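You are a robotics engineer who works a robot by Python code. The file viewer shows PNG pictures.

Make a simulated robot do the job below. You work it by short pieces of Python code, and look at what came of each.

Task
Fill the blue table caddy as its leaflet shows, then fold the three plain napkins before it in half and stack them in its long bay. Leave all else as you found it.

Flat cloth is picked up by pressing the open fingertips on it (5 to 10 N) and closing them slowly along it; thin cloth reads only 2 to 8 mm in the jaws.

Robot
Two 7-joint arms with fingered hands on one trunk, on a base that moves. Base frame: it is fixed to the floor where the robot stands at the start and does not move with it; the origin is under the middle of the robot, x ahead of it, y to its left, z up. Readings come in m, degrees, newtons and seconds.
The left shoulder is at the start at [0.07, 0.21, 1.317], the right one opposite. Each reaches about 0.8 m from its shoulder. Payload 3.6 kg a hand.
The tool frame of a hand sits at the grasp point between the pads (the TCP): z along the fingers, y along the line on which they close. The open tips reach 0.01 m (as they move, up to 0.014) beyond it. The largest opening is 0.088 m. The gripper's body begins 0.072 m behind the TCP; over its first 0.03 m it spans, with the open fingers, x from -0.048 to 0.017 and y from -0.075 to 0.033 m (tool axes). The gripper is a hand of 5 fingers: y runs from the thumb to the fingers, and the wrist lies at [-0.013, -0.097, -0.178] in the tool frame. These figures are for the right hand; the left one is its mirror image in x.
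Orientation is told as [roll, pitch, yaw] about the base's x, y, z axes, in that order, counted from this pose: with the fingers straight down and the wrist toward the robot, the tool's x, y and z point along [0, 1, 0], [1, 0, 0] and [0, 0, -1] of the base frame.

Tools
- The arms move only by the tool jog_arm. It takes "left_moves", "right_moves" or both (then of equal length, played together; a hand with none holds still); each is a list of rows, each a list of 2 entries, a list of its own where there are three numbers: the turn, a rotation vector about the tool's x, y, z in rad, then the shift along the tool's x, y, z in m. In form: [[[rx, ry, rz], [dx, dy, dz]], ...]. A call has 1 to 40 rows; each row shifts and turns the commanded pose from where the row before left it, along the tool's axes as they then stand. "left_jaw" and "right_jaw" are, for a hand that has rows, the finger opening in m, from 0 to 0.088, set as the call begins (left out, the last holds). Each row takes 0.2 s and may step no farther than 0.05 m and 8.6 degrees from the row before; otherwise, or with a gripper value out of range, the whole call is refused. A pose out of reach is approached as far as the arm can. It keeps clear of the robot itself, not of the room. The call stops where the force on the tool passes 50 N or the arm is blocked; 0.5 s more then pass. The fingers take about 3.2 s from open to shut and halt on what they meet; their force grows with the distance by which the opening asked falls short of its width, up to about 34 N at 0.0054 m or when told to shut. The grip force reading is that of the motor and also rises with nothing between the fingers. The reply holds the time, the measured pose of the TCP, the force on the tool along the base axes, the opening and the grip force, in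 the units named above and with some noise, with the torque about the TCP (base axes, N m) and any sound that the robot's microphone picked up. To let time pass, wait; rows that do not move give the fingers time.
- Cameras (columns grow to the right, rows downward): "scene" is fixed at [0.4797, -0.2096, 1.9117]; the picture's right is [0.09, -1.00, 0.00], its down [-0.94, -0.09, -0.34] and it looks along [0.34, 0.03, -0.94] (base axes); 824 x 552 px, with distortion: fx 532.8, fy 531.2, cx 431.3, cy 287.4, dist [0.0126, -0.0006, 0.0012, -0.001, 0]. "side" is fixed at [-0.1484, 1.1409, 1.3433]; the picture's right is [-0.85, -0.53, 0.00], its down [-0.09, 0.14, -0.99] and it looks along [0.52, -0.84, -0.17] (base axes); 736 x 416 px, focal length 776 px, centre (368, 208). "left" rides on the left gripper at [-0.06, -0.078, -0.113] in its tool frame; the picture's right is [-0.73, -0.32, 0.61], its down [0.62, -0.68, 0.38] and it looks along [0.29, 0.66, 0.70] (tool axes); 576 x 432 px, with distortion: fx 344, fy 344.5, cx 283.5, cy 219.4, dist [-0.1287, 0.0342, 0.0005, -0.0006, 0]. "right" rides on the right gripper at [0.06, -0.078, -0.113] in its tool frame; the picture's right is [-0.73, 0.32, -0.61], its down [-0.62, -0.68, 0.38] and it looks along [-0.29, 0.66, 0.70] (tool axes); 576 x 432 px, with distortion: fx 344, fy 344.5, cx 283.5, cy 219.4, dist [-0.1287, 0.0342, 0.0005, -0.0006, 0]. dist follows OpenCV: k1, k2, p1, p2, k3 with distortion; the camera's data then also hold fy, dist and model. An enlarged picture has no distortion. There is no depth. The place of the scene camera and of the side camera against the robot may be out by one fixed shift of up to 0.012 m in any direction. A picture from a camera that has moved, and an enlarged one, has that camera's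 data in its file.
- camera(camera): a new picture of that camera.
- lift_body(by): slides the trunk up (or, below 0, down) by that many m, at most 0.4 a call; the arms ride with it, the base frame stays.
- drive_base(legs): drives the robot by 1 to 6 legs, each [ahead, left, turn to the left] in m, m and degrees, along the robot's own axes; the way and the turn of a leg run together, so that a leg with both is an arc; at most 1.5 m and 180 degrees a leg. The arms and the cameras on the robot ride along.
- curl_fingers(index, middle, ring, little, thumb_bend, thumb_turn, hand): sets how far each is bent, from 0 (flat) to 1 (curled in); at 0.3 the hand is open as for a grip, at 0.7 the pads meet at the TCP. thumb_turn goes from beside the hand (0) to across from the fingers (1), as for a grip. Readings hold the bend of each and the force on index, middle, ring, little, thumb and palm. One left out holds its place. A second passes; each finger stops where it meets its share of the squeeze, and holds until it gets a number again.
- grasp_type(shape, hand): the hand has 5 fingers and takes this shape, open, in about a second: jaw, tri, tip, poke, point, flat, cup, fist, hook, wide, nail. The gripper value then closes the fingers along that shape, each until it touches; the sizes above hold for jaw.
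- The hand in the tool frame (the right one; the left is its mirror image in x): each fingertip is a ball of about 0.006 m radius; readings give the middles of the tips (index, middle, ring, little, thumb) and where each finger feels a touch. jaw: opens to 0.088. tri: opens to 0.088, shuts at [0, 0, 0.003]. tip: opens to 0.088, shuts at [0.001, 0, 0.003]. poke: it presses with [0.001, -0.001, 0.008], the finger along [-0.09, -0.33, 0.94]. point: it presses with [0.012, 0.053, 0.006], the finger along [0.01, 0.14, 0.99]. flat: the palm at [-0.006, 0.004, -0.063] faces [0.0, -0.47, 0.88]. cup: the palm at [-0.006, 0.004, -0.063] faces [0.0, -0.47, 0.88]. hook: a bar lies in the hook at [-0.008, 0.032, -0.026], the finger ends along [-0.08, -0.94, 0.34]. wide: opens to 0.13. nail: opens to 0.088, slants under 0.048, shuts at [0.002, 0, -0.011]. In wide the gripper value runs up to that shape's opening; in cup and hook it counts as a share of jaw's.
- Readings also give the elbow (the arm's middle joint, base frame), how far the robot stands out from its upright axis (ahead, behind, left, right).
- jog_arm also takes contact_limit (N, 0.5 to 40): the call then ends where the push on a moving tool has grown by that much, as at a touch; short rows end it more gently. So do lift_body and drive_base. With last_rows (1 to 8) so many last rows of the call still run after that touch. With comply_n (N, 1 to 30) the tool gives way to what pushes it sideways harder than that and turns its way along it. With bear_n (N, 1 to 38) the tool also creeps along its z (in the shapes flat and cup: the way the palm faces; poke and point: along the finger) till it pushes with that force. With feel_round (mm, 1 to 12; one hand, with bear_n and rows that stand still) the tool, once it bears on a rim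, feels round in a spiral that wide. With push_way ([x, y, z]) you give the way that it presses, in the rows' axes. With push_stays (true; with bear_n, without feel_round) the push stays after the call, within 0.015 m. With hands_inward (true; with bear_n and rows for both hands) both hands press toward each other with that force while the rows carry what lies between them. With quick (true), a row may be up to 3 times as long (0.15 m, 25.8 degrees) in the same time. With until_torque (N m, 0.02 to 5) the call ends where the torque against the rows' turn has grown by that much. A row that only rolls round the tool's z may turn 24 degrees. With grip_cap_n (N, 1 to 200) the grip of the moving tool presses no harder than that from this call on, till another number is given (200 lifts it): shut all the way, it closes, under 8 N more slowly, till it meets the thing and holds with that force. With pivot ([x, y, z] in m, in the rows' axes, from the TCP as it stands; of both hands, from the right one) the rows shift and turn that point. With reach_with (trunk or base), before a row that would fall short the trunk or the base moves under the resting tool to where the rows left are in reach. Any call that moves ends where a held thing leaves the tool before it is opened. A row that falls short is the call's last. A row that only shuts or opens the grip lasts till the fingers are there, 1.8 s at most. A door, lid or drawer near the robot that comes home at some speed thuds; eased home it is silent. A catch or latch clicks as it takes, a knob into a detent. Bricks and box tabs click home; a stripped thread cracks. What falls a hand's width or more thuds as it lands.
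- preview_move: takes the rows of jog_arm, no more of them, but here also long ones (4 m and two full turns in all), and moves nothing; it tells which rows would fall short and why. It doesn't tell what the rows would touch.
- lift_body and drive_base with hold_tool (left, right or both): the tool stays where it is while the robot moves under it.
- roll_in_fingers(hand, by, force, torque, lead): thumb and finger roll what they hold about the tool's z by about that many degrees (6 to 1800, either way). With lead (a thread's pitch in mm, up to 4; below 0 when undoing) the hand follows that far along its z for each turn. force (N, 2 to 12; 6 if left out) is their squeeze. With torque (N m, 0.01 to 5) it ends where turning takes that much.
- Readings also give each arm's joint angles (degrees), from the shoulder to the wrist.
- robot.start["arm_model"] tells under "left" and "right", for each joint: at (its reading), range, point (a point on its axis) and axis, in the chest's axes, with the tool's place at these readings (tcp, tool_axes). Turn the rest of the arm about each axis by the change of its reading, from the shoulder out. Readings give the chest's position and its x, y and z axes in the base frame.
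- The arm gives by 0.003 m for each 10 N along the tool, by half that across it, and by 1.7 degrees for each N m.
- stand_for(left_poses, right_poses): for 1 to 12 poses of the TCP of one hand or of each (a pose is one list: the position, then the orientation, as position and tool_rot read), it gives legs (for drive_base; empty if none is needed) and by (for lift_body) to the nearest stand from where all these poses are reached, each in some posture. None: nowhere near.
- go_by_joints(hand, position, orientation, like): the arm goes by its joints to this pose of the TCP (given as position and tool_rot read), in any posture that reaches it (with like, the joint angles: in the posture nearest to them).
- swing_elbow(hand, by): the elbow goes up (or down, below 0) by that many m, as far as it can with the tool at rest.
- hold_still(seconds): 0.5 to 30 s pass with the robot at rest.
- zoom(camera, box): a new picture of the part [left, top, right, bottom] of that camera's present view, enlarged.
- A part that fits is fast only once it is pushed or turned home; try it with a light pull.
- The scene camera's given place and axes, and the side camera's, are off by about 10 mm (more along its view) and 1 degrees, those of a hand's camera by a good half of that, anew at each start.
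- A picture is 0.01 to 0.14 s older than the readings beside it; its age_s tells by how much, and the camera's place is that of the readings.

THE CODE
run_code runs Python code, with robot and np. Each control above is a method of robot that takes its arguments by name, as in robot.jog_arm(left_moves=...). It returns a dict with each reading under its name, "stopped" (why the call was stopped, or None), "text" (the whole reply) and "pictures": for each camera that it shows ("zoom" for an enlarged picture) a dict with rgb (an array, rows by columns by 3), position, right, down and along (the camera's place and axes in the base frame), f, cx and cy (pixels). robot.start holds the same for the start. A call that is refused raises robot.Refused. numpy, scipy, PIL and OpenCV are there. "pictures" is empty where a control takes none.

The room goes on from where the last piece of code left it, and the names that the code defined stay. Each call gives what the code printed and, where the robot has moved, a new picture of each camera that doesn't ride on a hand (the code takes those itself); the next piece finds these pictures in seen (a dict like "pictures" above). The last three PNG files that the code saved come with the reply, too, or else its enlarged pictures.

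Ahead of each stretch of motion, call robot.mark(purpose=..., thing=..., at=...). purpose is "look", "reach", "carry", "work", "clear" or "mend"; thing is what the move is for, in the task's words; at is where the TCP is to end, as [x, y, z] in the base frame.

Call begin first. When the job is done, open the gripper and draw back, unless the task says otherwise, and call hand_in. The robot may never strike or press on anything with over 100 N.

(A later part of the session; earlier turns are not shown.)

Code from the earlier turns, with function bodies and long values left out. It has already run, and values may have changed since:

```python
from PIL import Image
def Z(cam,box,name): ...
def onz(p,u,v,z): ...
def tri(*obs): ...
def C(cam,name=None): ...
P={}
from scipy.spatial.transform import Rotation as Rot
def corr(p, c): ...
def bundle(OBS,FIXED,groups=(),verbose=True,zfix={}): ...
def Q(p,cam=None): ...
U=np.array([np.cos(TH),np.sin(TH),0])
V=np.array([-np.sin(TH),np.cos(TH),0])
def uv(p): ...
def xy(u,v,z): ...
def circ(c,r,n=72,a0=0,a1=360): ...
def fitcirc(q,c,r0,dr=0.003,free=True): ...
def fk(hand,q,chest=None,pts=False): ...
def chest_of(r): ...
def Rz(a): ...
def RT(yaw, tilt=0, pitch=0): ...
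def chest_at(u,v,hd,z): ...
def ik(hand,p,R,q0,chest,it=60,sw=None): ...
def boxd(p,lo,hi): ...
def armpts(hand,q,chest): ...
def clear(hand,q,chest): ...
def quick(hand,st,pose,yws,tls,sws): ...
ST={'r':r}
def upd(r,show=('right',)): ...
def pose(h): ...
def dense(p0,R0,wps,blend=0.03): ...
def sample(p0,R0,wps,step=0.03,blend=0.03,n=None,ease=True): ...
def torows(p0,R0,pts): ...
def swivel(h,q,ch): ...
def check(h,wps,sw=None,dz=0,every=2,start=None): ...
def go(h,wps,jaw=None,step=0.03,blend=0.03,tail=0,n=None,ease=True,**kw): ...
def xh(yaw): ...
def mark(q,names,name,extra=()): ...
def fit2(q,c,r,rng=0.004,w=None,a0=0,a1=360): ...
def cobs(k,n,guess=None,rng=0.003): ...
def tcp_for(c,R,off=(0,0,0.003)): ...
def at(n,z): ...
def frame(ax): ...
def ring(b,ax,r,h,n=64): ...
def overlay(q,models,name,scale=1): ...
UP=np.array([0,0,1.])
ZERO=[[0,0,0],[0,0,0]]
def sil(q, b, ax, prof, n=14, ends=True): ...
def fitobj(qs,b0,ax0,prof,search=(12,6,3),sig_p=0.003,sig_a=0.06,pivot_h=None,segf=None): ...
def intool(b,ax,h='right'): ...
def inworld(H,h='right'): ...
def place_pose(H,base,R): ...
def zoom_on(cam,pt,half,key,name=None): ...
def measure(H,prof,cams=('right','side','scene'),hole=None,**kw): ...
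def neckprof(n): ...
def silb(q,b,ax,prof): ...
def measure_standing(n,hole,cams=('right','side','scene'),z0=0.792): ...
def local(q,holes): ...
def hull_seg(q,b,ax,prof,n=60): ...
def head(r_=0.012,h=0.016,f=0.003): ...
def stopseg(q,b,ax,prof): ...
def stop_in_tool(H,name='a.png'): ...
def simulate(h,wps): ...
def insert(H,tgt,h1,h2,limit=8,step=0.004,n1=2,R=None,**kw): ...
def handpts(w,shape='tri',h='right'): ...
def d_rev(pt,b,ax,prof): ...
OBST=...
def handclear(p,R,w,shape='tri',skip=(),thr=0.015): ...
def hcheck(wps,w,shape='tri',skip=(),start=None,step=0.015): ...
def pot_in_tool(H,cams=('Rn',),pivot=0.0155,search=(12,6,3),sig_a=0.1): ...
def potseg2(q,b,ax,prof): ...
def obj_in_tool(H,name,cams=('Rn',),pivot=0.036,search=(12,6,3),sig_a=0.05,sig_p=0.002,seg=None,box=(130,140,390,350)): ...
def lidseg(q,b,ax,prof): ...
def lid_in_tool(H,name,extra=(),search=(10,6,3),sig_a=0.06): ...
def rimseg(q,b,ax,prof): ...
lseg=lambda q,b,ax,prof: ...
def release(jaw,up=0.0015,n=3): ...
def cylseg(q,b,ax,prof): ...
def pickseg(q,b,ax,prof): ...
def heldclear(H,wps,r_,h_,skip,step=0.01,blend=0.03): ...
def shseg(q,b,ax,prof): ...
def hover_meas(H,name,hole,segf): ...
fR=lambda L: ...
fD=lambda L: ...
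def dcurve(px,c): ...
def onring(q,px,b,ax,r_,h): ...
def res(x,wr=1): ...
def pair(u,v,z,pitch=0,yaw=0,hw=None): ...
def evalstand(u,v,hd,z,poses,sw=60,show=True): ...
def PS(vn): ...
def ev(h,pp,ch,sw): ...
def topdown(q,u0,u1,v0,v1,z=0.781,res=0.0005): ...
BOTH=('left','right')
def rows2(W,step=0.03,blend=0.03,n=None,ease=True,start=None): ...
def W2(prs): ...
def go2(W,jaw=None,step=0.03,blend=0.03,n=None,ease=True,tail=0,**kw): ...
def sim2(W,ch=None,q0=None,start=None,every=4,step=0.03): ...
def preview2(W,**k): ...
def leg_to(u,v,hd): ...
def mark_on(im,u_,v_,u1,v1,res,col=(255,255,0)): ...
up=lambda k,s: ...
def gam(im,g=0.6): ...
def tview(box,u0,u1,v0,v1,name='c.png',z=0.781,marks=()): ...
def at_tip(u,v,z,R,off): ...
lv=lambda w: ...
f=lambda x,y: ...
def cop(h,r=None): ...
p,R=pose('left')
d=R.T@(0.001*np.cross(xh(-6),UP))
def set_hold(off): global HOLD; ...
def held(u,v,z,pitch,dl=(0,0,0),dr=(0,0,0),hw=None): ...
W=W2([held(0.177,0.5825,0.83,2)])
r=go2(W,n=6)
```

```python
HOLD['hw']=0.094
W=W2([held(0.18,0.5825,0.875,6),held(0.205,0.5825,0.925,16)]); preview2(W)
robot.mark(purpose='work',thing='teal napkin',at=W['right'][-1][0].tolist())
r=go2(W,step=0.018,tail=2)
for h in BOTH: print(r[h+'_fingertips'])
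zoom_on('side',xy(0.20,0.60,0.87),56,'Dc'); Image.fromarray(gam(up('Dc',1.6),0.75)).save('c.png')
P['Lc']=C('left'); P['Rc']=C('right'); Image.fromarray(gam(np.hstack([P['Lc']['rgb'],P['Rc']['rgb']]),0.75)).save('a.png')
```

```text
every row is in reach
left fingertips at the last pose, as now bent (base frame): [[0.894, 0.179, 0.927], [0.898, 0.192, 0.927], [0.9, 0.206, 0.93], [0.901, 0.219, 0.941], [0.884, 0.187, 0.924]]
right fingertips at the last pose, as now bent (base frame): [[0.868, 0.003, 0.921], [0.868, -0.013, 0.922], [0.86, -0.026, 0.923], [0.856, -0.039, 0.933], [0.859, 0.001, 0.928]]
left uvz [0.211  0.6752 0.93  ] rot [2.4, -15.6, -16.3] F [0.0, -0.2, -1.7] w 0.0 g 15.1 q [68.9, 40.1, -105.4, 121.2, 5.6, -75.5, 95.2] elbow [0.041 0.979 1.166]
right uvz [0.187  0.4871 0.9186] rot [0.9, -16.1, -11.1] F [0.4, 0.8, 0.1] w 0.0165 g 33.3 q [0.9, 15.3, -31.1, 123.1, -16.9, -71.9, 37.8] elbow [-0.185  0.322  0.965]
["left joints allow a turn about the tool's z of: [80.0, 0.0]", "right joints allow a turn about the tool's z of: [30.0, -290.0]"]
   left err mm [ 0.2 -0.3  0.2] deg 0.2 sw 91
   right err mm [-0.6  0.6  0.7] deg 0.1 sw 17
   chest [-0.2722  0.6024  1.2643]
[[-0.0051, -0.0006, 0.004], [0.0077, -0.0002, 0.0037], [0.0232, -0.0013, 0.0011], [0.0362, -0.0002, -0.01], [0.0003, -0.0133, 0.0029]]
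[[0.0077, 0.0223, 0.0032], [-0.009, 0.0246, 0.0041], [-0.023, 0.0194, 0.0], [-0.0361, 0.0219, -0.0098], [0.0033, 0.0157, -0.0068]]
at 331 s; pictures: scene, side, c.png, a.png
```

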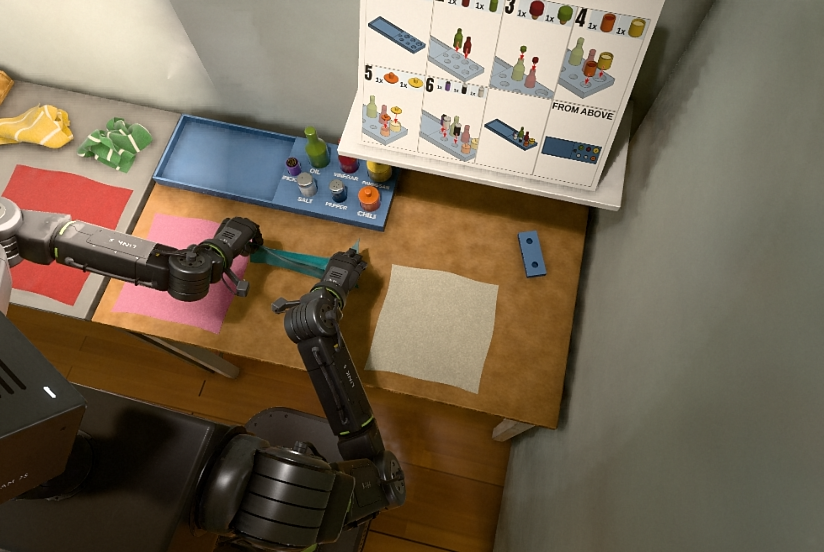

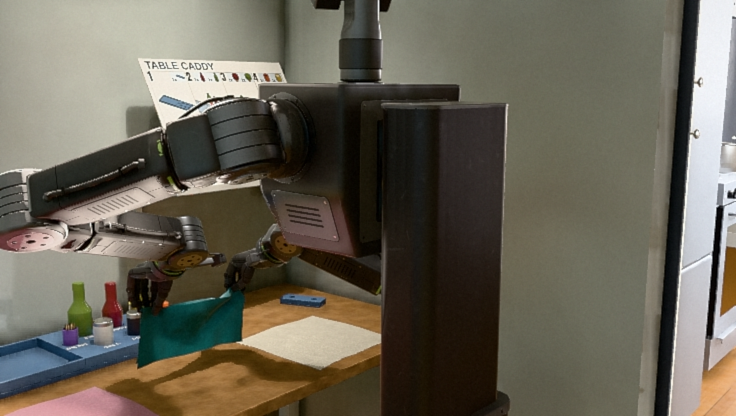

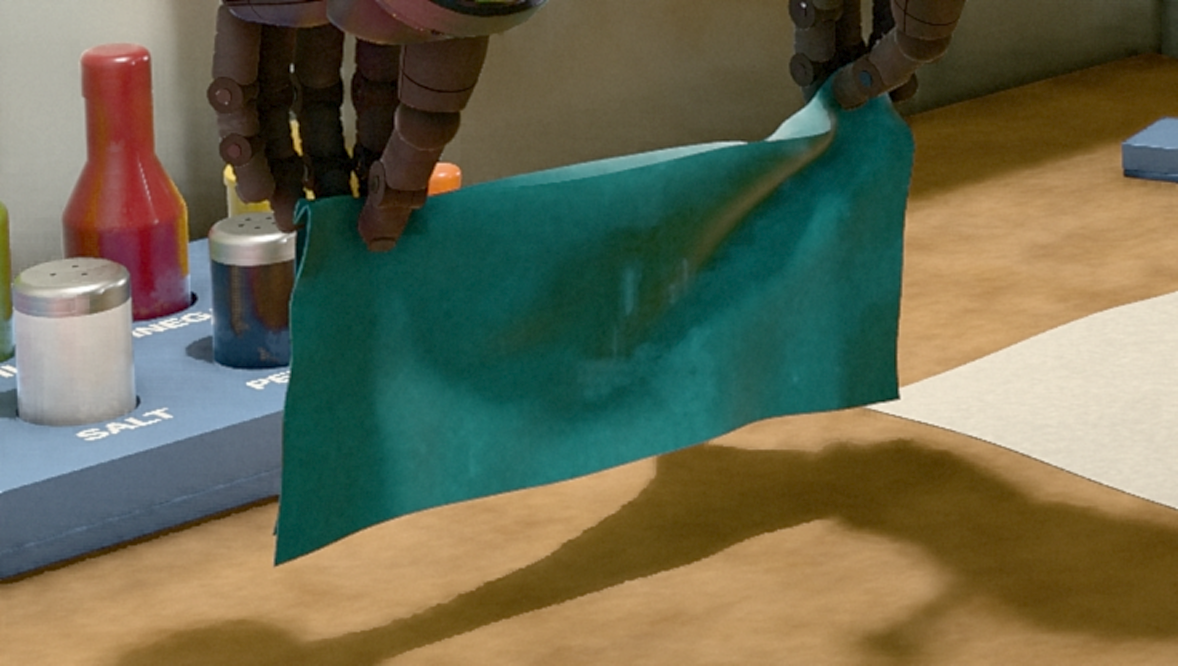

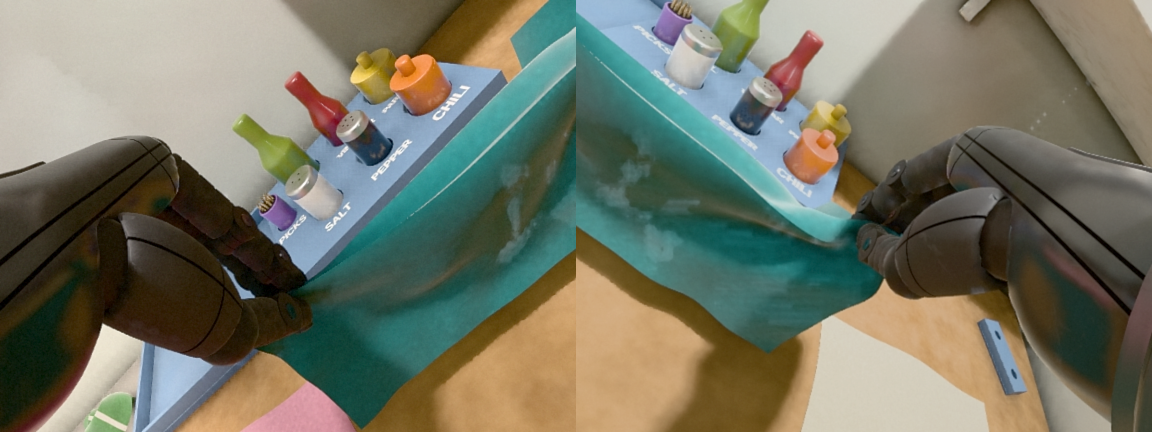

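```python
stB=(-0.24,0.885,-1,1.2645); chB=chest_at(*stB)
q0={h:ST['r'][h+'_joint angles'] for h in BOTH}; st={h:fk(h,q0[h],chB) for h in BOTH}; print({h:uv(st[h][0]) for h in BOTH})
VB=0.876
Wgo=W2([held(0.40,VB,0.935,22),held(0.512,VB,0.925,26)])
Wlay=W2([held(0.512,VB,0.90,26),held(0.482,VB,0.872,27,dr=(0,0,0.005)),held(0.447,VB,0.84,28,dr=(0,0,0.008)),held(0.412,VB,0.812,28,dr=(0,0,0.01))])
Wall={h:Wgo[h]+Wlay[h] for h in BOTH}
sim2(Wall,chB,q0,st,every=2)
for h in BOTH:
    for p,R in Wall[h][1:]:
        pts=[(n,uv(p+R@pt),r_) for n,pt,r_ in handpts(0.024,'jaw',h)]
        print(h,'floor %.3f'%min(t[2]-r_-0.792 for n,t,r_ in pts),'wall %.3f'%min(0.56-t[0]-r_ for n,t,r_ in pts),'rim %.3f'%min(min(boxd(t,[0.357,0.46,0.7],[0.363,1.025,0.812]),boxd(t,[0.357,1.018,0.7],[0.545,1.025,0.812]),boxd(t,[0.357,0.46,0.7],[0.545,0.729,0.812]))-r_ for n,t,r_ in pts),'picks %.3f'%min(d_rev(xy(*t),*OBST['picks'])-r_ for n,t,r_ in pts))
print(leg_to(*stB[:3]))
```

```text
{'left': array([0.2403, 0.9664, 0.932 ]), 'right': array([0.2198, 0.7779, 0.9205])}
 0 | l [0.25, 0.97, 0.93] e0.000 [69, 40, -105, 120, 6, -74, 95] sw91 wall0.35 sh0.44 | r [0.23, 0.78, 0.92] e0.000 [2, 15, -31, 122, -17, -71, 38] sw17 wall0.38 sh0.29 gap0.028
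 2 | l [0.3, 0.97, 0.93] e0.000 [71, 38, -104, 111, 7, -67, 93] sw93 wall0.31 sh0.42 | r [0.28, 0.78, 0.92] e0.000 [9, 13, -30, 113, -15, -68, 37] sw19 wall0.33 sh0.27 gap0.028
 4 | l [0.36, 0.97, 0.94] e0.000 [73, 34, -103, 99, 9, -59, 91] sw94 wall0.25 sh0.41 | r [0.33, 0.78, 0.92] e0.000 [17, 10, -29, 101, -14, -62, 37] sw20 wall0.28 sh0.25 gap0.028
 6 | l [0.41, 0.97, 0.94] e0.000 [73, 29, -102, 85, 10, -50, 89] sw96 wall0.20 sh0.40 | r [0.39, 0.78, 0.93] e0.000 [25, 8, -29, 88, -13, -55, 38] sw20 wall0.22 sh0.23 gap0.029
 8 | l [0.47, 0.97, 0.93] e0.000 [73, 22, -102, 66, 11, -39, 87] sw97 wall0.14 sh0.40 | r [0.45, 0.78, 0.92] e0.000 [34, 4, -28, 70, -14, -45, 40] sw20 wall0.17 sh0.22 gap0.029
10 | l [0.52, 0.97, 0.92] e0.000 [70, 11, -101, 42, 11, -26, 86] sw97 wall0.10 sh0.40 | r [0.5, 0.78, 0.91] e0.000 [43, 0, -27, 48, -19, -33, 44] sw20 wall0.12 sh0.21 gap0.028
12 | l [0.48, 0.97, 0.87] e0.000 [64, 14, -99, 49, -5, -31, 96] sw93 wall0.14 sh0.42 | r [0.46, 0.78, 0.86] e0.000 [35, 0, -27, 53, -27, -30, 50] sw18 wall0.16 sh0.24 gap0.028
14 | l [0.44, 0.97, 0.84] e0.000 [58, 18, -98, 58, -16, -37, 103] sw91 wall0.18 sh0.43 | r [0.42, 0.78, 0.83] e0.000 [25, 1, -26, 61, -35, -29, 55] sw15 wall0.20 sh0.27 gap0.028
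16 | l [0.42, 0.97, 0.82] e0.000 [55, 20, -98, 61, -19, -40, 105] sw90 wall0.20 sh0.45 | r [0.4, 0.78, 0.81] e0.000 [21, 2, -25, 64, -38, -28, 57] sw13 wall0.23 sh0.28 gap0.028
left floor 0.123 wall 0.015 rim 0.113 picks 0.235
left floor 0.098 wall 0.015 rim 0.090 picks 0.222
left floor 0.070 wall 0.045 rim 0.067 picks 0.220
left floor 0.038 wall 0.081 rim 0.044 picks 0.228
left floor 0.010 wall 0.116 rim 0.018 picks 0.231
right floor 0.107 wall 0.038 rim 0.101 picks 0.076
right floor 0.082 wall 0.038 rim 0.080 picks 0.065
right floor 0.059 wall 0.068 rim 0.060 picks 0.035
right floor 0.029 wall 0.103 rim 0.035 picks 0.021
right floor 0.003 wall 0.138 rim 0.001 picks 0.042
[0.0302469540100732, 0.2842391649814672, 1.1000000000000014]
at 331 s; pictures: none, as the robot has not moved
```

```python
Wgo=W2([held(0.40,VB,0.937,22),held(0.505,VB,0.925,26)])
robot.mark(purpose='carry',thing='teal napkin',at=Wgo['right'][-1][0].tolist())
r=upd(robot.drive_base(legs=[leg_to(*stB[:3])]),BOTH); print(uv(chest_of(r)[0]),r['robot x, y, heading'])
if not r['stopped']:
    preview2(Wgo)
    r=go2(Wgo,step=0.024,tail=2)
    for h in BOTH: print(r[h+'_fingertips'])
    P['Lc']=C('left'); P['Rc']=C('right'); Image.fromarray(gam(np.hstack([P['Lc']['rgb'],P['Rc']['rgb']]),0.75)).save('a.png')
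    zoom_on('scene',xy(0.46,0.87,0.85),80,'Sc','b.png')
```

```text
left uvz [0.2467 0.9633 0.9296] rot [2.3, -15.5, -15.3] F [-0.3, 0.0, -0.8] w 0.0 g 15.4 q [68.9, 40.2, -105.4, 121.1, 5.6, -75.4, 95.2] elbow [0.071 1.262 1.166]
right uvz [0.2253 0.7747 0.9184] rot [0.9, -16.1, -10.1] F [0.3, 1.1, 0.2] w 0.0165 g 34.0 q [0.9, 15.2, -31.1, 123.1, -17.0, -71.9, 37.8] elbow [-0.144  0.603  0.965]
[-0.2355  0.8824  1.2643] [0.4769, 0.4475, -8.6]
every row is in reach
left fingertips at the last pose, as now bent (base frame): [[1.229, 0.429, 0.928], [1.233, 0.442, 0.929], [1.235, 0.457, 0.932], [1.234, 0.469, 0.943], [1.22, 0.437, 0.923]]
right fingertips at the last pose, as now bent (base frame): [[1.205, 0.252, 0.922], [1.205, 0.236, 0.923], [1.197, 0.223, 0.923], [1.192, 0.211, 0.933], [1.195, 0.25, 0.928]]
left uvz [0.5098 0.9678 0.9306] rot [3.8, -25.6, -16.9] F [0.0, -0.3, -0.8] w 0.0 g 14.8 q [72.4, 16.9, -101.2, 54.0, 10.3, -31.8, 86.4] elbow [0.123 1.147 1.168]
right uvz [0.4889 0.7789 0.9152] rot [1.7, -25.7, -11.3] F [0.4, 1.3, -0.2] w 0.0165 g 33.8 q [42.7, 5.6, -37.8, 57.5, -13.9, -39.5, 50.6] elbow [0.053 0.653 1.054]
["left joints allow a turn about the tool's z of: [60.0, -60.0]", "right joints allow a turn about the tool's z of: [50.0, -40.0]"]
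   left err mm [-0.1 -1.2 -0.1] deg 0.3 sw 97
   right err mm [-0.2 -1.1  0.2] deg 0.3 sw 31
   chest [-0.2338  0.881   1.2642]
[[-0.0051, -0.0006, 0.004], [0.0077, -0.0002, 0.0037], [0.0232, -0.0013, 0.0011], [0.0362, -0.0002, -0.01], [0.0003, -0.0133, 0.0029]]
[[0.0077, 0.0223, 0.0032], [-0.009, 0.0246, 0.0041], [-0.023, 0.0194, 0.0], [-0.0361, 0.0219, -0.0098], [0.0033, 0.0157, -0.0068]]
at 337 s; pictures: scene, side, a.png, b.png
```

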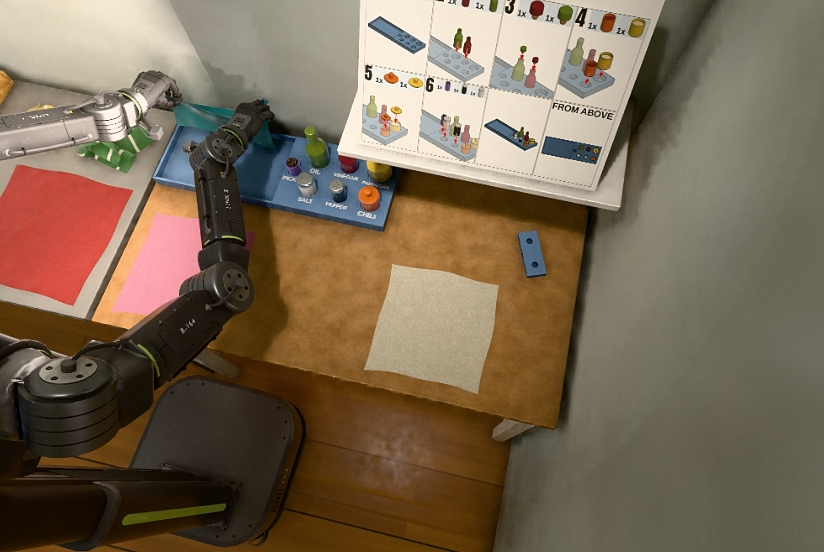

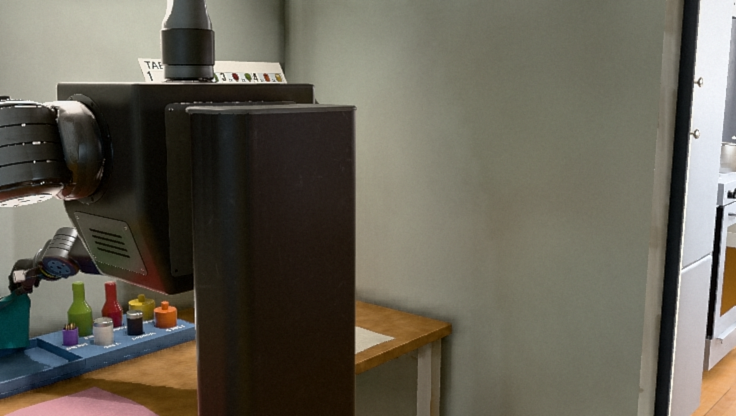

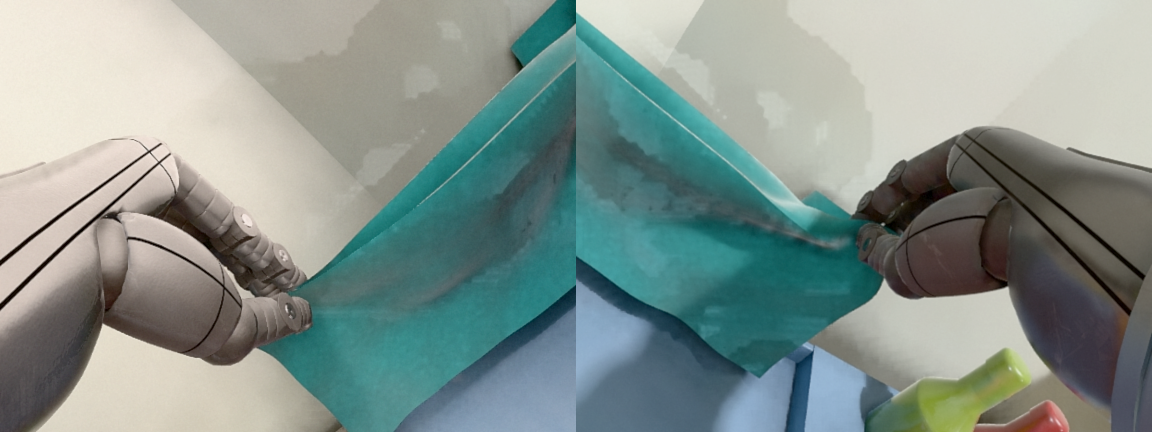

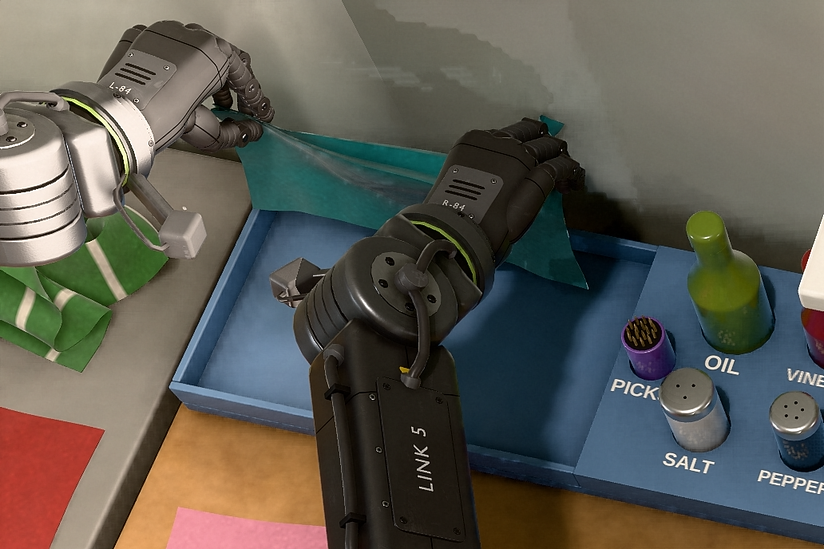

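```python
a,e=tri((Q('Sc'),588,288),(Q('Rc'),760-576,377)); print('NR',uv(a),e)
a,e=tri((Q('Sc'),541,116),(Q('Rc'),818-576,191),(Q('Lc'),511,50)); print('FR',uv(a),e)
for z in (0.825,0.835,0.845): print(z,'NL',uv(onz(Q('Sc'),253,208,z)))
zoom_on('side',xy(0.5,0.76,0.86),46,'Dc'); Image.fromarray(gam(up('Dc',1.4),0.75)).save('c.png')
```

```text
NR [0.4987 0.7659 0.8142] [0.00035656982456055996, 0.0003565698245605898]
FR [0.5723 0.7995 0.9002] [0.0005015066190860463, 0.00121572844784749, 0.001068117390458011]
0.825 NL [0.5021 1.0153 0.825 ]
0.835 NL [0.4961 1.0081 0.835 ]
0.845 NL [0.4902 1.001  0.845 ]
at 337 s; pictures: c.png
```

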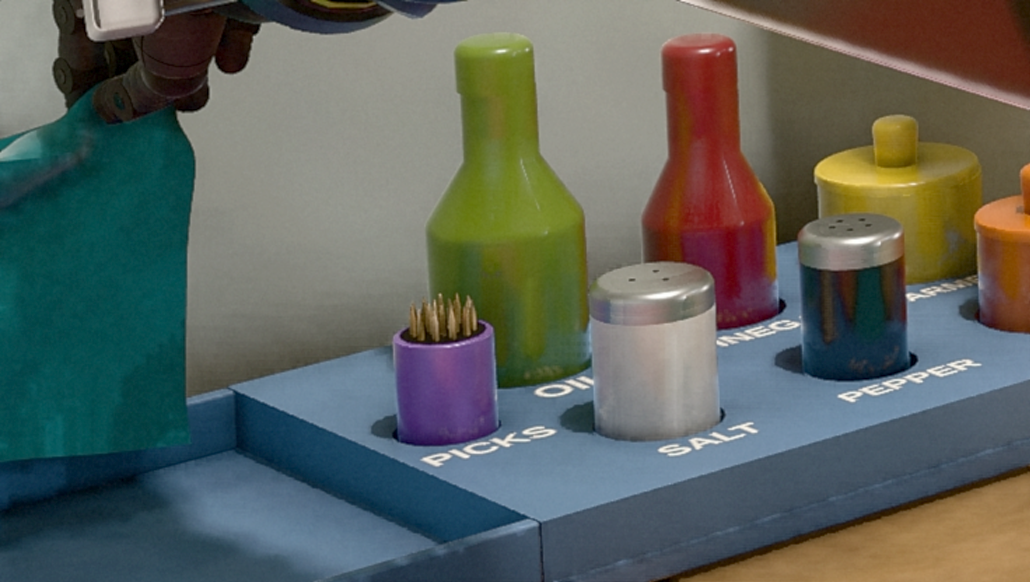

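```python
VB=0.870
Wlay=W2([held(0.507,VB,0.898,26,dr=(0,0,0.008)),held(0.484,VB,0.873,26,dr=(0,0,0.011)),held(0.449,VB,0.84,27,dr=(0,0,0.013)),held(0.410,VB,0.813,27,dr=(-0.003,0,0.014))])
preview2(Wlay)
robot.mark(purpose='carry',thing='teal napkin',at=Wlay['right'][-1][0].tolist())
r=go2(Wlay,step=0.012,blend=0.02,tail=1)
P['Lc']=C('left'); P['Rc']=C('right'); Image.fromarray(gam(np.hstack([P['Lc']['rgb'],P['Rc']['rgb']]),0.75)).save('a.png')
zoom_on('scene',xy(0.46,0.87,0.82),70,'Sc','b.png')
zoom_on('side',xy(0.45,0.80,0.82),40,'Dc'); Image.fromarray(gam(up('Dc',1.4),0.75)).save('c.png')
```

```text
every row is in reach
left fingertips at the last pose, as now bent (base frame): [[1.135, 0.437, 0.816], [1.139, 0.45, 0.817], [1.141, 0.465, 0.819], [1.14, 0.478, 0.83], [1.126, 0.445, 0.811]]
right fingertips at the last pose, as now bent (base frame): [[1.108, 0.26, 0.824], [1.108, 0.244, 0.825], [1.1, 0.232, 0.825], [1.094, 0.219, 0.835], [1.098, 0.258, 0.83]]
left uvz [0.415  0.9634 0.8188] rot [4.3, -26.9, -16.6] F [0.3, -0.5, -0.9] w 0.0 g 15.7 q [55.4, 21.0, -97.3, 64.5, -17.6, -42.3, 103.3] elbow [0.078 1.169 1.093]
right uvz [0.3919 0.7735 0.8166] rot [1.7, -27.1, -11.7] F [0.4, 1.4, -0.5] w 0.0165 g 33.9 q [22.5, 8.9, -36.6, 69.5, -33.7, -35.9, 64.6] elbow [-0.034  0.637  0.991]
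["left joints allow a turn about the tool's z of: [100.0, -80.0]", "right joints allow a turn about the tool's z of: [40.0, -130.0]"]
   left err mm [ 0.1  0.4 -0. ] deg 0.4 sw 89
   right err mm [ 0.6 -0.6 -0.2] deg 0.3 sw 26
   chest [-0.2348  0.8811  1.2644]
at 341 s; pictures: scene, side, a.png, b.png, c.png
```

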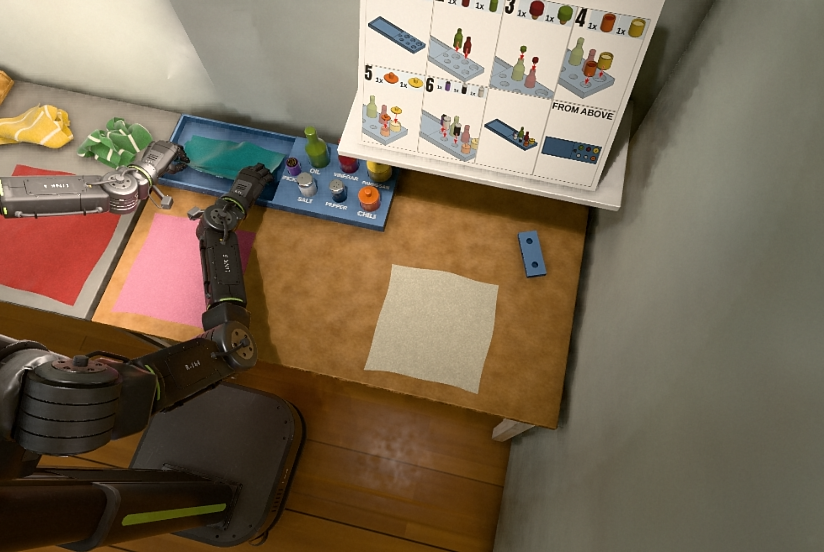

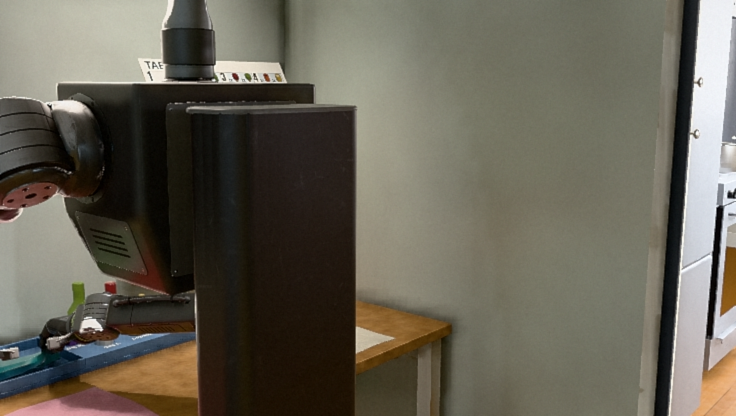

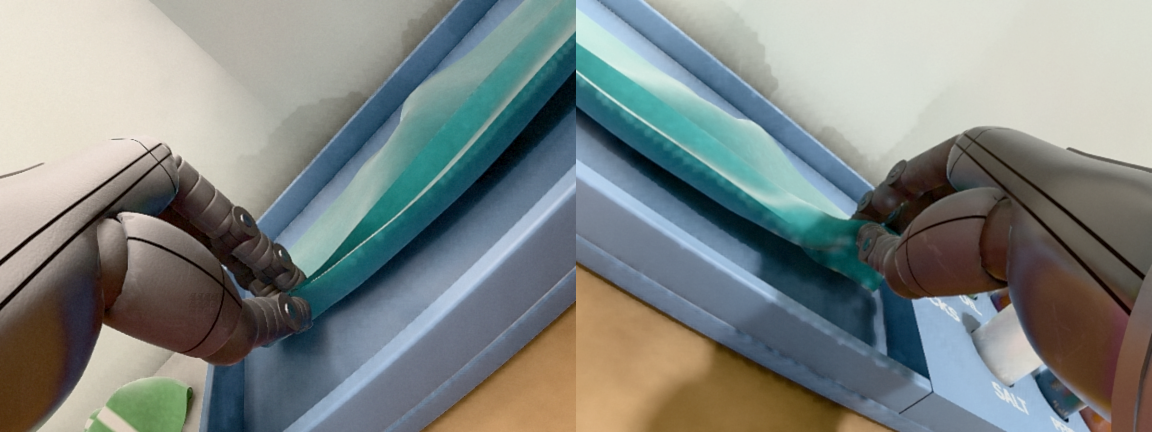

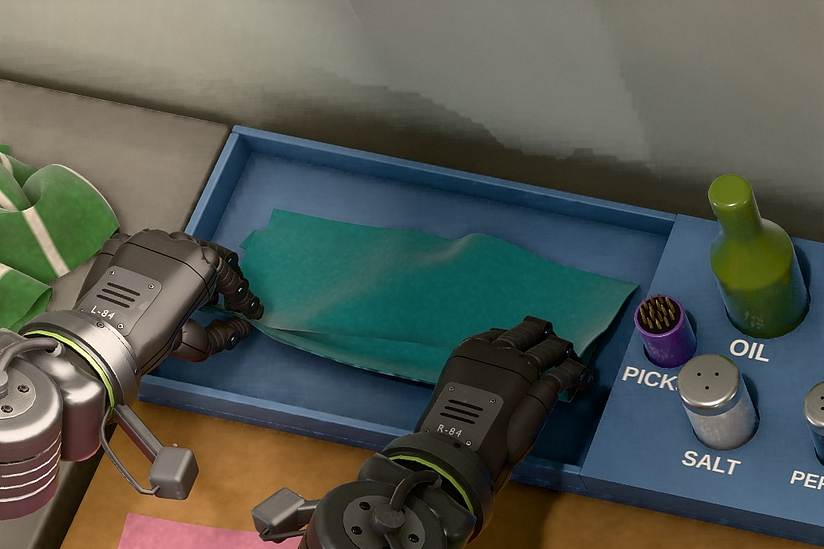

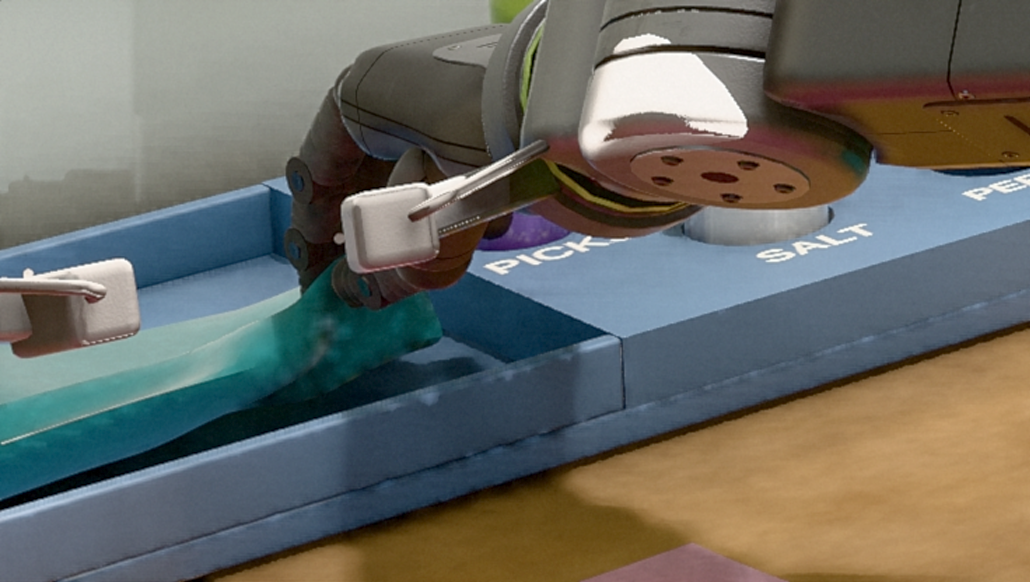

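```python
import inspect
C('scene','a.png')
C('left','b.png'); C('right','c.png')
upd(ST['r'],BOTH)
print(ST['r'].keys())
```

```text
left uvz [0.415  0.9634 0.8188] rot [4.3, -26.9, -16.6] F [0.3, -0.5, -0.9] w 0.0 g 15.7 q [55.4, 21.0, -97.3, 64.5, -17.6, -42.3, 103.3] elbow [0.078 1.169 1.093]
right uvz [0.3919 0.7735 0.8166] rot [1.7, -27.1, -11.7] F [0.4, 1.4, -0.5] w 0.0165 g 33.9 q [22.5, 8.9, -36.6, 69.5, -33.7, -35.9, 64.6] elbow [-0.034  0.637  0.991]
["left joints allow a turn about the tool's z of: [100.0, -80.0]", "right joints allow a turn about the tool's z of: [40.0, -130.0]"]
dict_keys(['stopped', 'text', 'clock', 'left_position', 'left_tool_rot', 'left_contact_force', 'left_moment', 'left_gripper_width', 'left_gripper_force', 'left_shape', 'left_bend', 'left_finger forces', 'left_fingertips', 'left_joint angles', 'left_elbow', 'right_position', 'right_tool_rot', 'right_contact_force', 'right_moment', 'right_gripper_width', 'right_gripper_force', 'right_shape', 'right_bend', 'right_finger forces', 'right_fingertips', 'right_joint angles', 'right_elbow', "left joints allow a turn about the tool's z of", "right joints allow a turn about the tool's z of", 'trunk travel left (down, up)', 'robot x, y, heading', 'stands out', 'chest position', 'chest axes', 'pictures'])
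at 341 s; pictures: a.png, b.png, c.png
```

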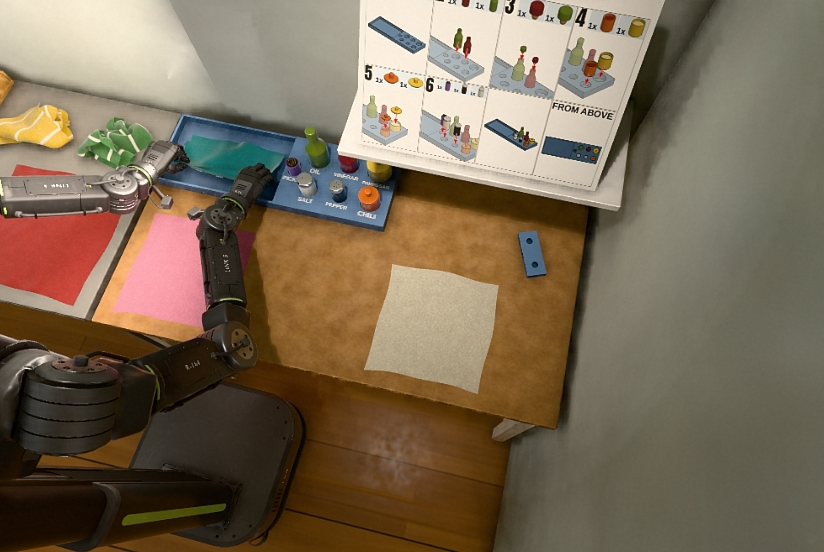

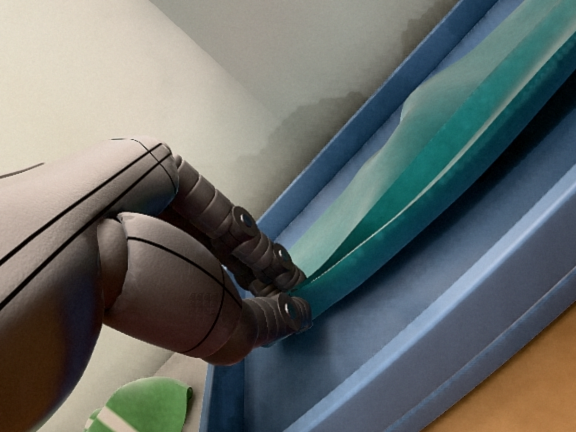

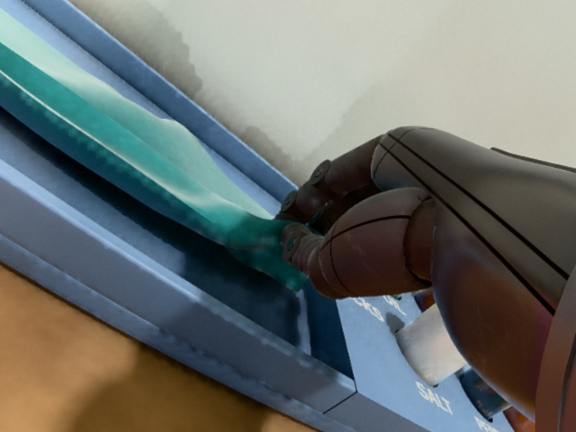

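```python
Z('scene',[150,100,320,214],'a.png')
for h in BOTH:
    r=ST['r']; p,R=pose(h)
    print(h,r[h+'_fingertips'],r[h+'_bend'],r[h+'_finger forces'])
```

```text
left [[-0.0051, -0.0006, 0.004], [0.0077, -0.0002, 0.0037], [0.0232, -0.0013, 0.0011], [0.0362, -0.0002, -0.01], [0.0003, -0.0133, 0.0029]] [0.71, 0.72, 0.72, 0.72, 0.65, 1.0] [0.1, 0.0, 0.1, 0.0, 0.1, 0.0]
right [[0.0077, 0.0223, 0.0032], [-0.009, 0.0246, 0.0041], [-0.023, 0.0194, 0.0], [-0.0361, 0.0219, -0.0098], [0.0033, 0.0157, -0.0068]] [0.55, 0.53, 0.58, 0.57, 0.77, 1.0] [0.0, 0.0, 0.1, 0.0, 0.0, 0.0]
at 341 s; pictures: a.png
```

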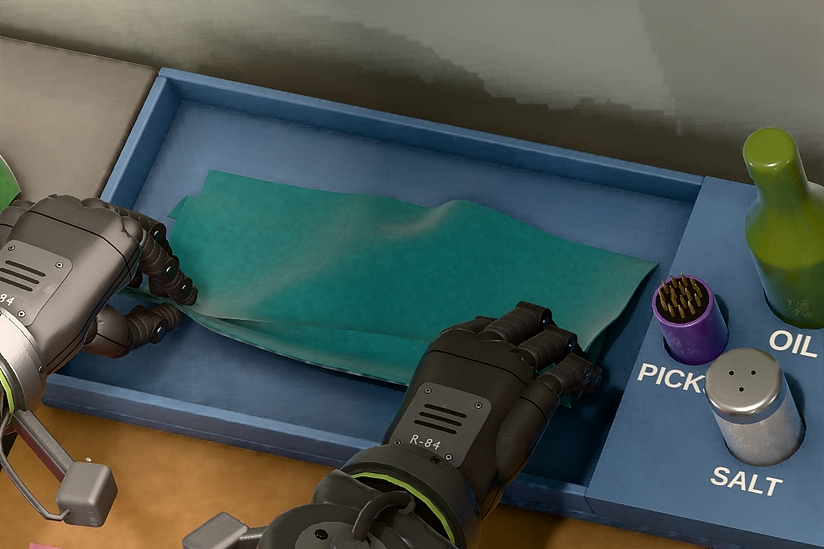

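```python
def hp(h,u,v,z,pitch,yaw): return (xy(u,v,z),RT(yaw,0,pitch))
W={'left':[hp('left',0.397,0.9645,0.831,26,-8),hp('left',0.345,0.969,0.885,20,-5)],
   'right':[hp('right',0.389,0.7735,0.836,26,-3),hp('right',0.340,0.776,0.885,20,-2)]}
sim2(W,step=0.012,every=2)
robot.mark(purpose='clear',thing='teal napkin',at=W['right'][-1][0].tolist())
rows,pts=rows2(W,0.012,0.02)
r=upd(robot.jog_arm(left_moves=[ZERO]+rows['left'],right_moves=[ZERO]+rows['right'],left_jaw=0.026,right_jaw=0.026) if False else ST['r'],())
print(len(rows['left']))
```

```text
0 | l [0.41, 0.96, 0.82] e0.000 [55, 21, -97, 65, -17, -42, 103] sw89 wall0.21 sh0.44 | r [0.39, 0.77, 0.82] e0.000 [23, 9, -37, 70, -33, -36, 64] sw27 wall0.23 sh0.27 gap0.028
 2 | l [0.4, 0.96, 0.83] e0.000 [56, 25, -97, 72, -15, -43, 103] sw89 wall0.22 sh0.44 | r [0.39, 0.77, 0.84] e0.000 [23, 11, -38, 75, -28, -41, 59] sw28 wall0.23 sh0.27 gap0.032
 4 | l [0.38, 0.97, 0.85] e0.000 [57, 29, -97, 80, -11, -47, 100] sw89 wall0.23 sh0.43 | r [0.37, 0.77, 0.85] e0.000 [22, 13, -39, 81, -23, -46, 55] sw29 wall0.24 sh0.26 gap0.032
 6 | l [0.37, 0.97, 0.86] e0.000 [59, 31, -98, 87, -6, -51, 97] sw89 wall0.24 sh0.43 | r [0.36, 0.77, 0.86] e0.000 [21, 15, -39, 87, -19, -51, 52] sw30 wall0.25 sh0.26 gap0.031
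 8 | l [0.35, 0.97, 0.88] e0.000 [61, 33, -98, 93, -2, -56, 95] sw89 wall0.26 sh0.42 | r [0.35, 0.78, 0.88] e0.000 [20, 16, -39, 93, -16, -56, 50] sw31 wall0.26 sh0.26 gap0.030
10 | l [0.35, 0.97, 0.89] e0.000 [61, 34, -98, 96, 0, -58, 94] sw88 wall0.26 sh0.42 | r [0.34, 0.78, 0.88] e0.000 [20, 17, -39, 95, -14, -58, 49] sw31 wall0.27 sh0.26 gap0.030
["left joints allow a turn about the tool's z of: [100.0, -80.0]", "right joints allow a turn about the tool's z of: [40.0, -130.0]"]
11
at 341 s; pictures: none, as the robot has not moved
```

```python
r=upd(robot.jog_arm(left_moves=[ZERO],right_moves=[ZERO],left_jaw=0.026,right_jaw=0.026),BOTH)
for h in BOTH: print(h,r[h+'_fingertips'],r[h+'_finger forces'])
Z('scene',[150,100,320,214],'a.png'); C('left','b.png'); C('right','c.png')
```

```text
left uvz [0.4149 0.9638 0.8188] rot [4.3, -26.9, -16.6] F [0.2, -0.2, -1.0] w 0.027 g 0.1 q [55.4, 21.0, -97.3, 64.5, -17.6, -42.3, 103.3] elbow [0.078 1.169 1.093]
right uvz [0.3926 0.7737 0.8181] rot [1.7, -27.1, -11.8] F [2.8, 0.6, 3.8] w 0.026 g 0.0 q [22.7, 8.9, -36.7, 69.7, -33.2, -36.1, 64.2] elbow [-0.033  0.636  0.992]
["left joints allow a turn about the tool's z of: [100.0, -80.0]", "right joints allow a turn about the tool's z of: [40.0, -130.0]"]
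left [[-0.0053, 0.0186, 0.0025], [0.0085, 0.0182, 0.0032], [0.0229, 0.0186, -0.0004], [0.0356, 0.0216, -0.0095], [-0.0005, -0.0186, 0.0024]] [0.1, 0.0, 0.0, 0.0, 0.1, 0.0]
right [[0.0056, 0.0197, 0.0026], [-0.0097, 0.0191, 0.0024], [-0.0219, 0.0193, 0.0001], [-0.0366, 0.021, -0.0098], [-0.0006, -0.0178, 0.0017]] [0.1, 0.1, 0.0, 0.0, 4.5, 0.0]
at 342 s; pictures: scene, side, a.png, b.png, c.png
```

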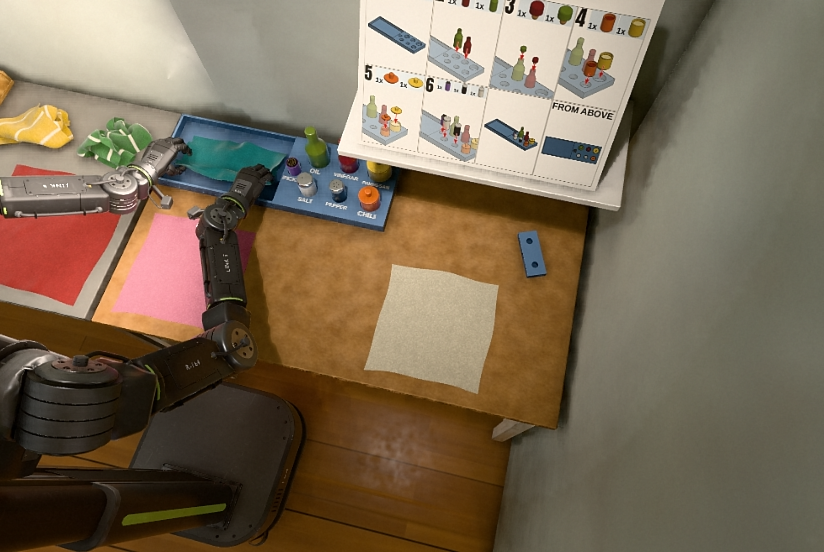

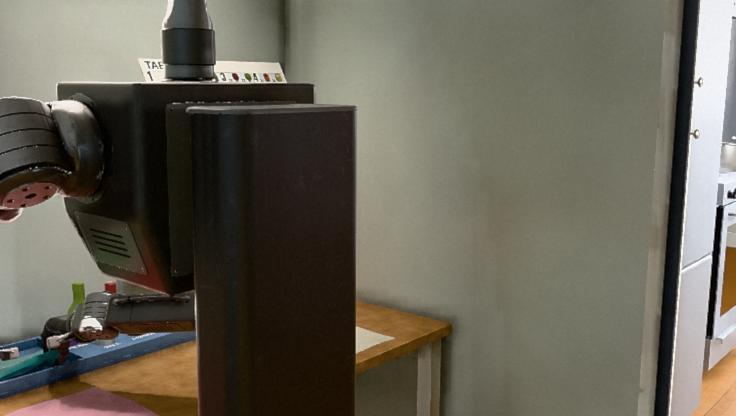

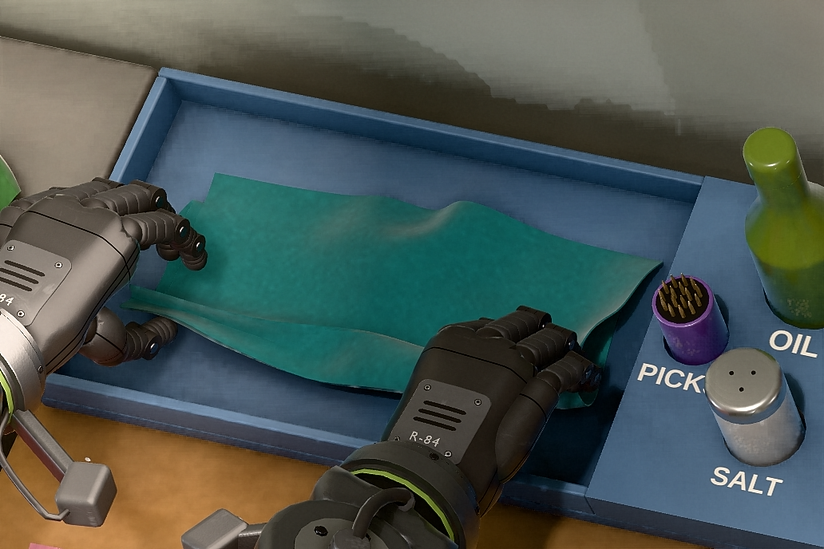

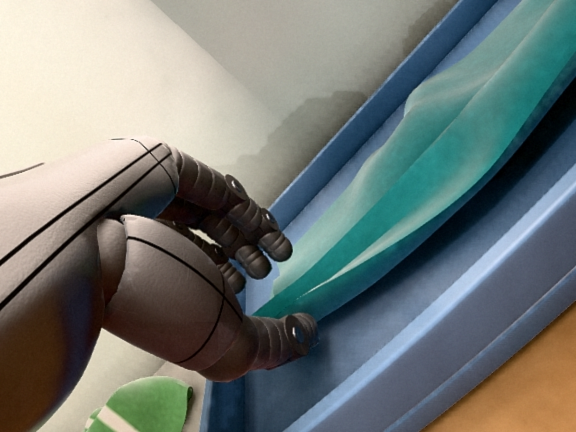

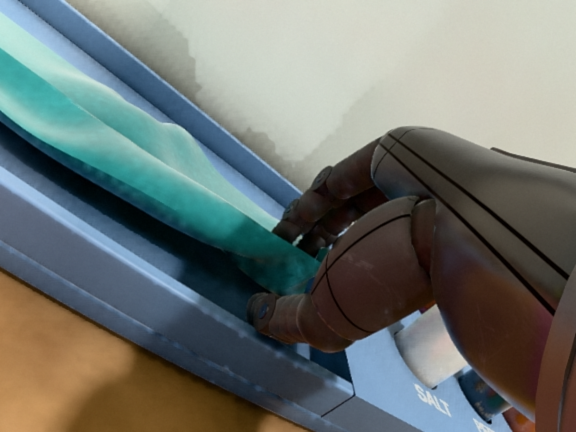

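```python
W={'left':[hp('left',0.399,0.9645,0.829,26,-8),hp('left',0.345,0.969,0.885,20,-5)],
   'right':[hp('right',0.393,0.7735,0.840,26,-3),hp('right',0.340,0.776,0.885,20,-2)]}
r=go2(W,step=0.014,blend=0.02)
Z('scene',[150,100,320,214],'a.png'); C('left','b.png'); C('right','c.png')
```

```text
left uvz [0.3445 0.9694 0.8847] rot [0.1, -19.9, -12.9] F [0.7, 0.1, -1.1] w 0.027 g 0.0 q [62.3, 34.6, -99.0, 96.1, -0.3, -57.9, 95.1] elbow [0.073 1.236 1.136]
right uvz [0.3394 0.776  0.8825] rot [-0.2, -20.1, -9.2] F [0.7, 1.2, -0.2] w 0.027 g 0.0 q [19.4, 16.5, -38.4, 95.6, -14.6, -57.5, 48.1] elbow [-0.052  0.598  0.991]
["left joints allow a turn about the tool's z of: [350.0, -30.0]", "right joints allow a turn about the tool's z of: [50.0, -220.0]"]
   left err mm [-0.5  0.4 -0.3] deg 0.2 sw 90
   right err mm [-0.6 -0.  -2.5] deg 0.5 sw 30
   chest [-0.235   0.8813  1.2652]
at 345 s; pictures: scene, side, a.png, b.png, c.png
```

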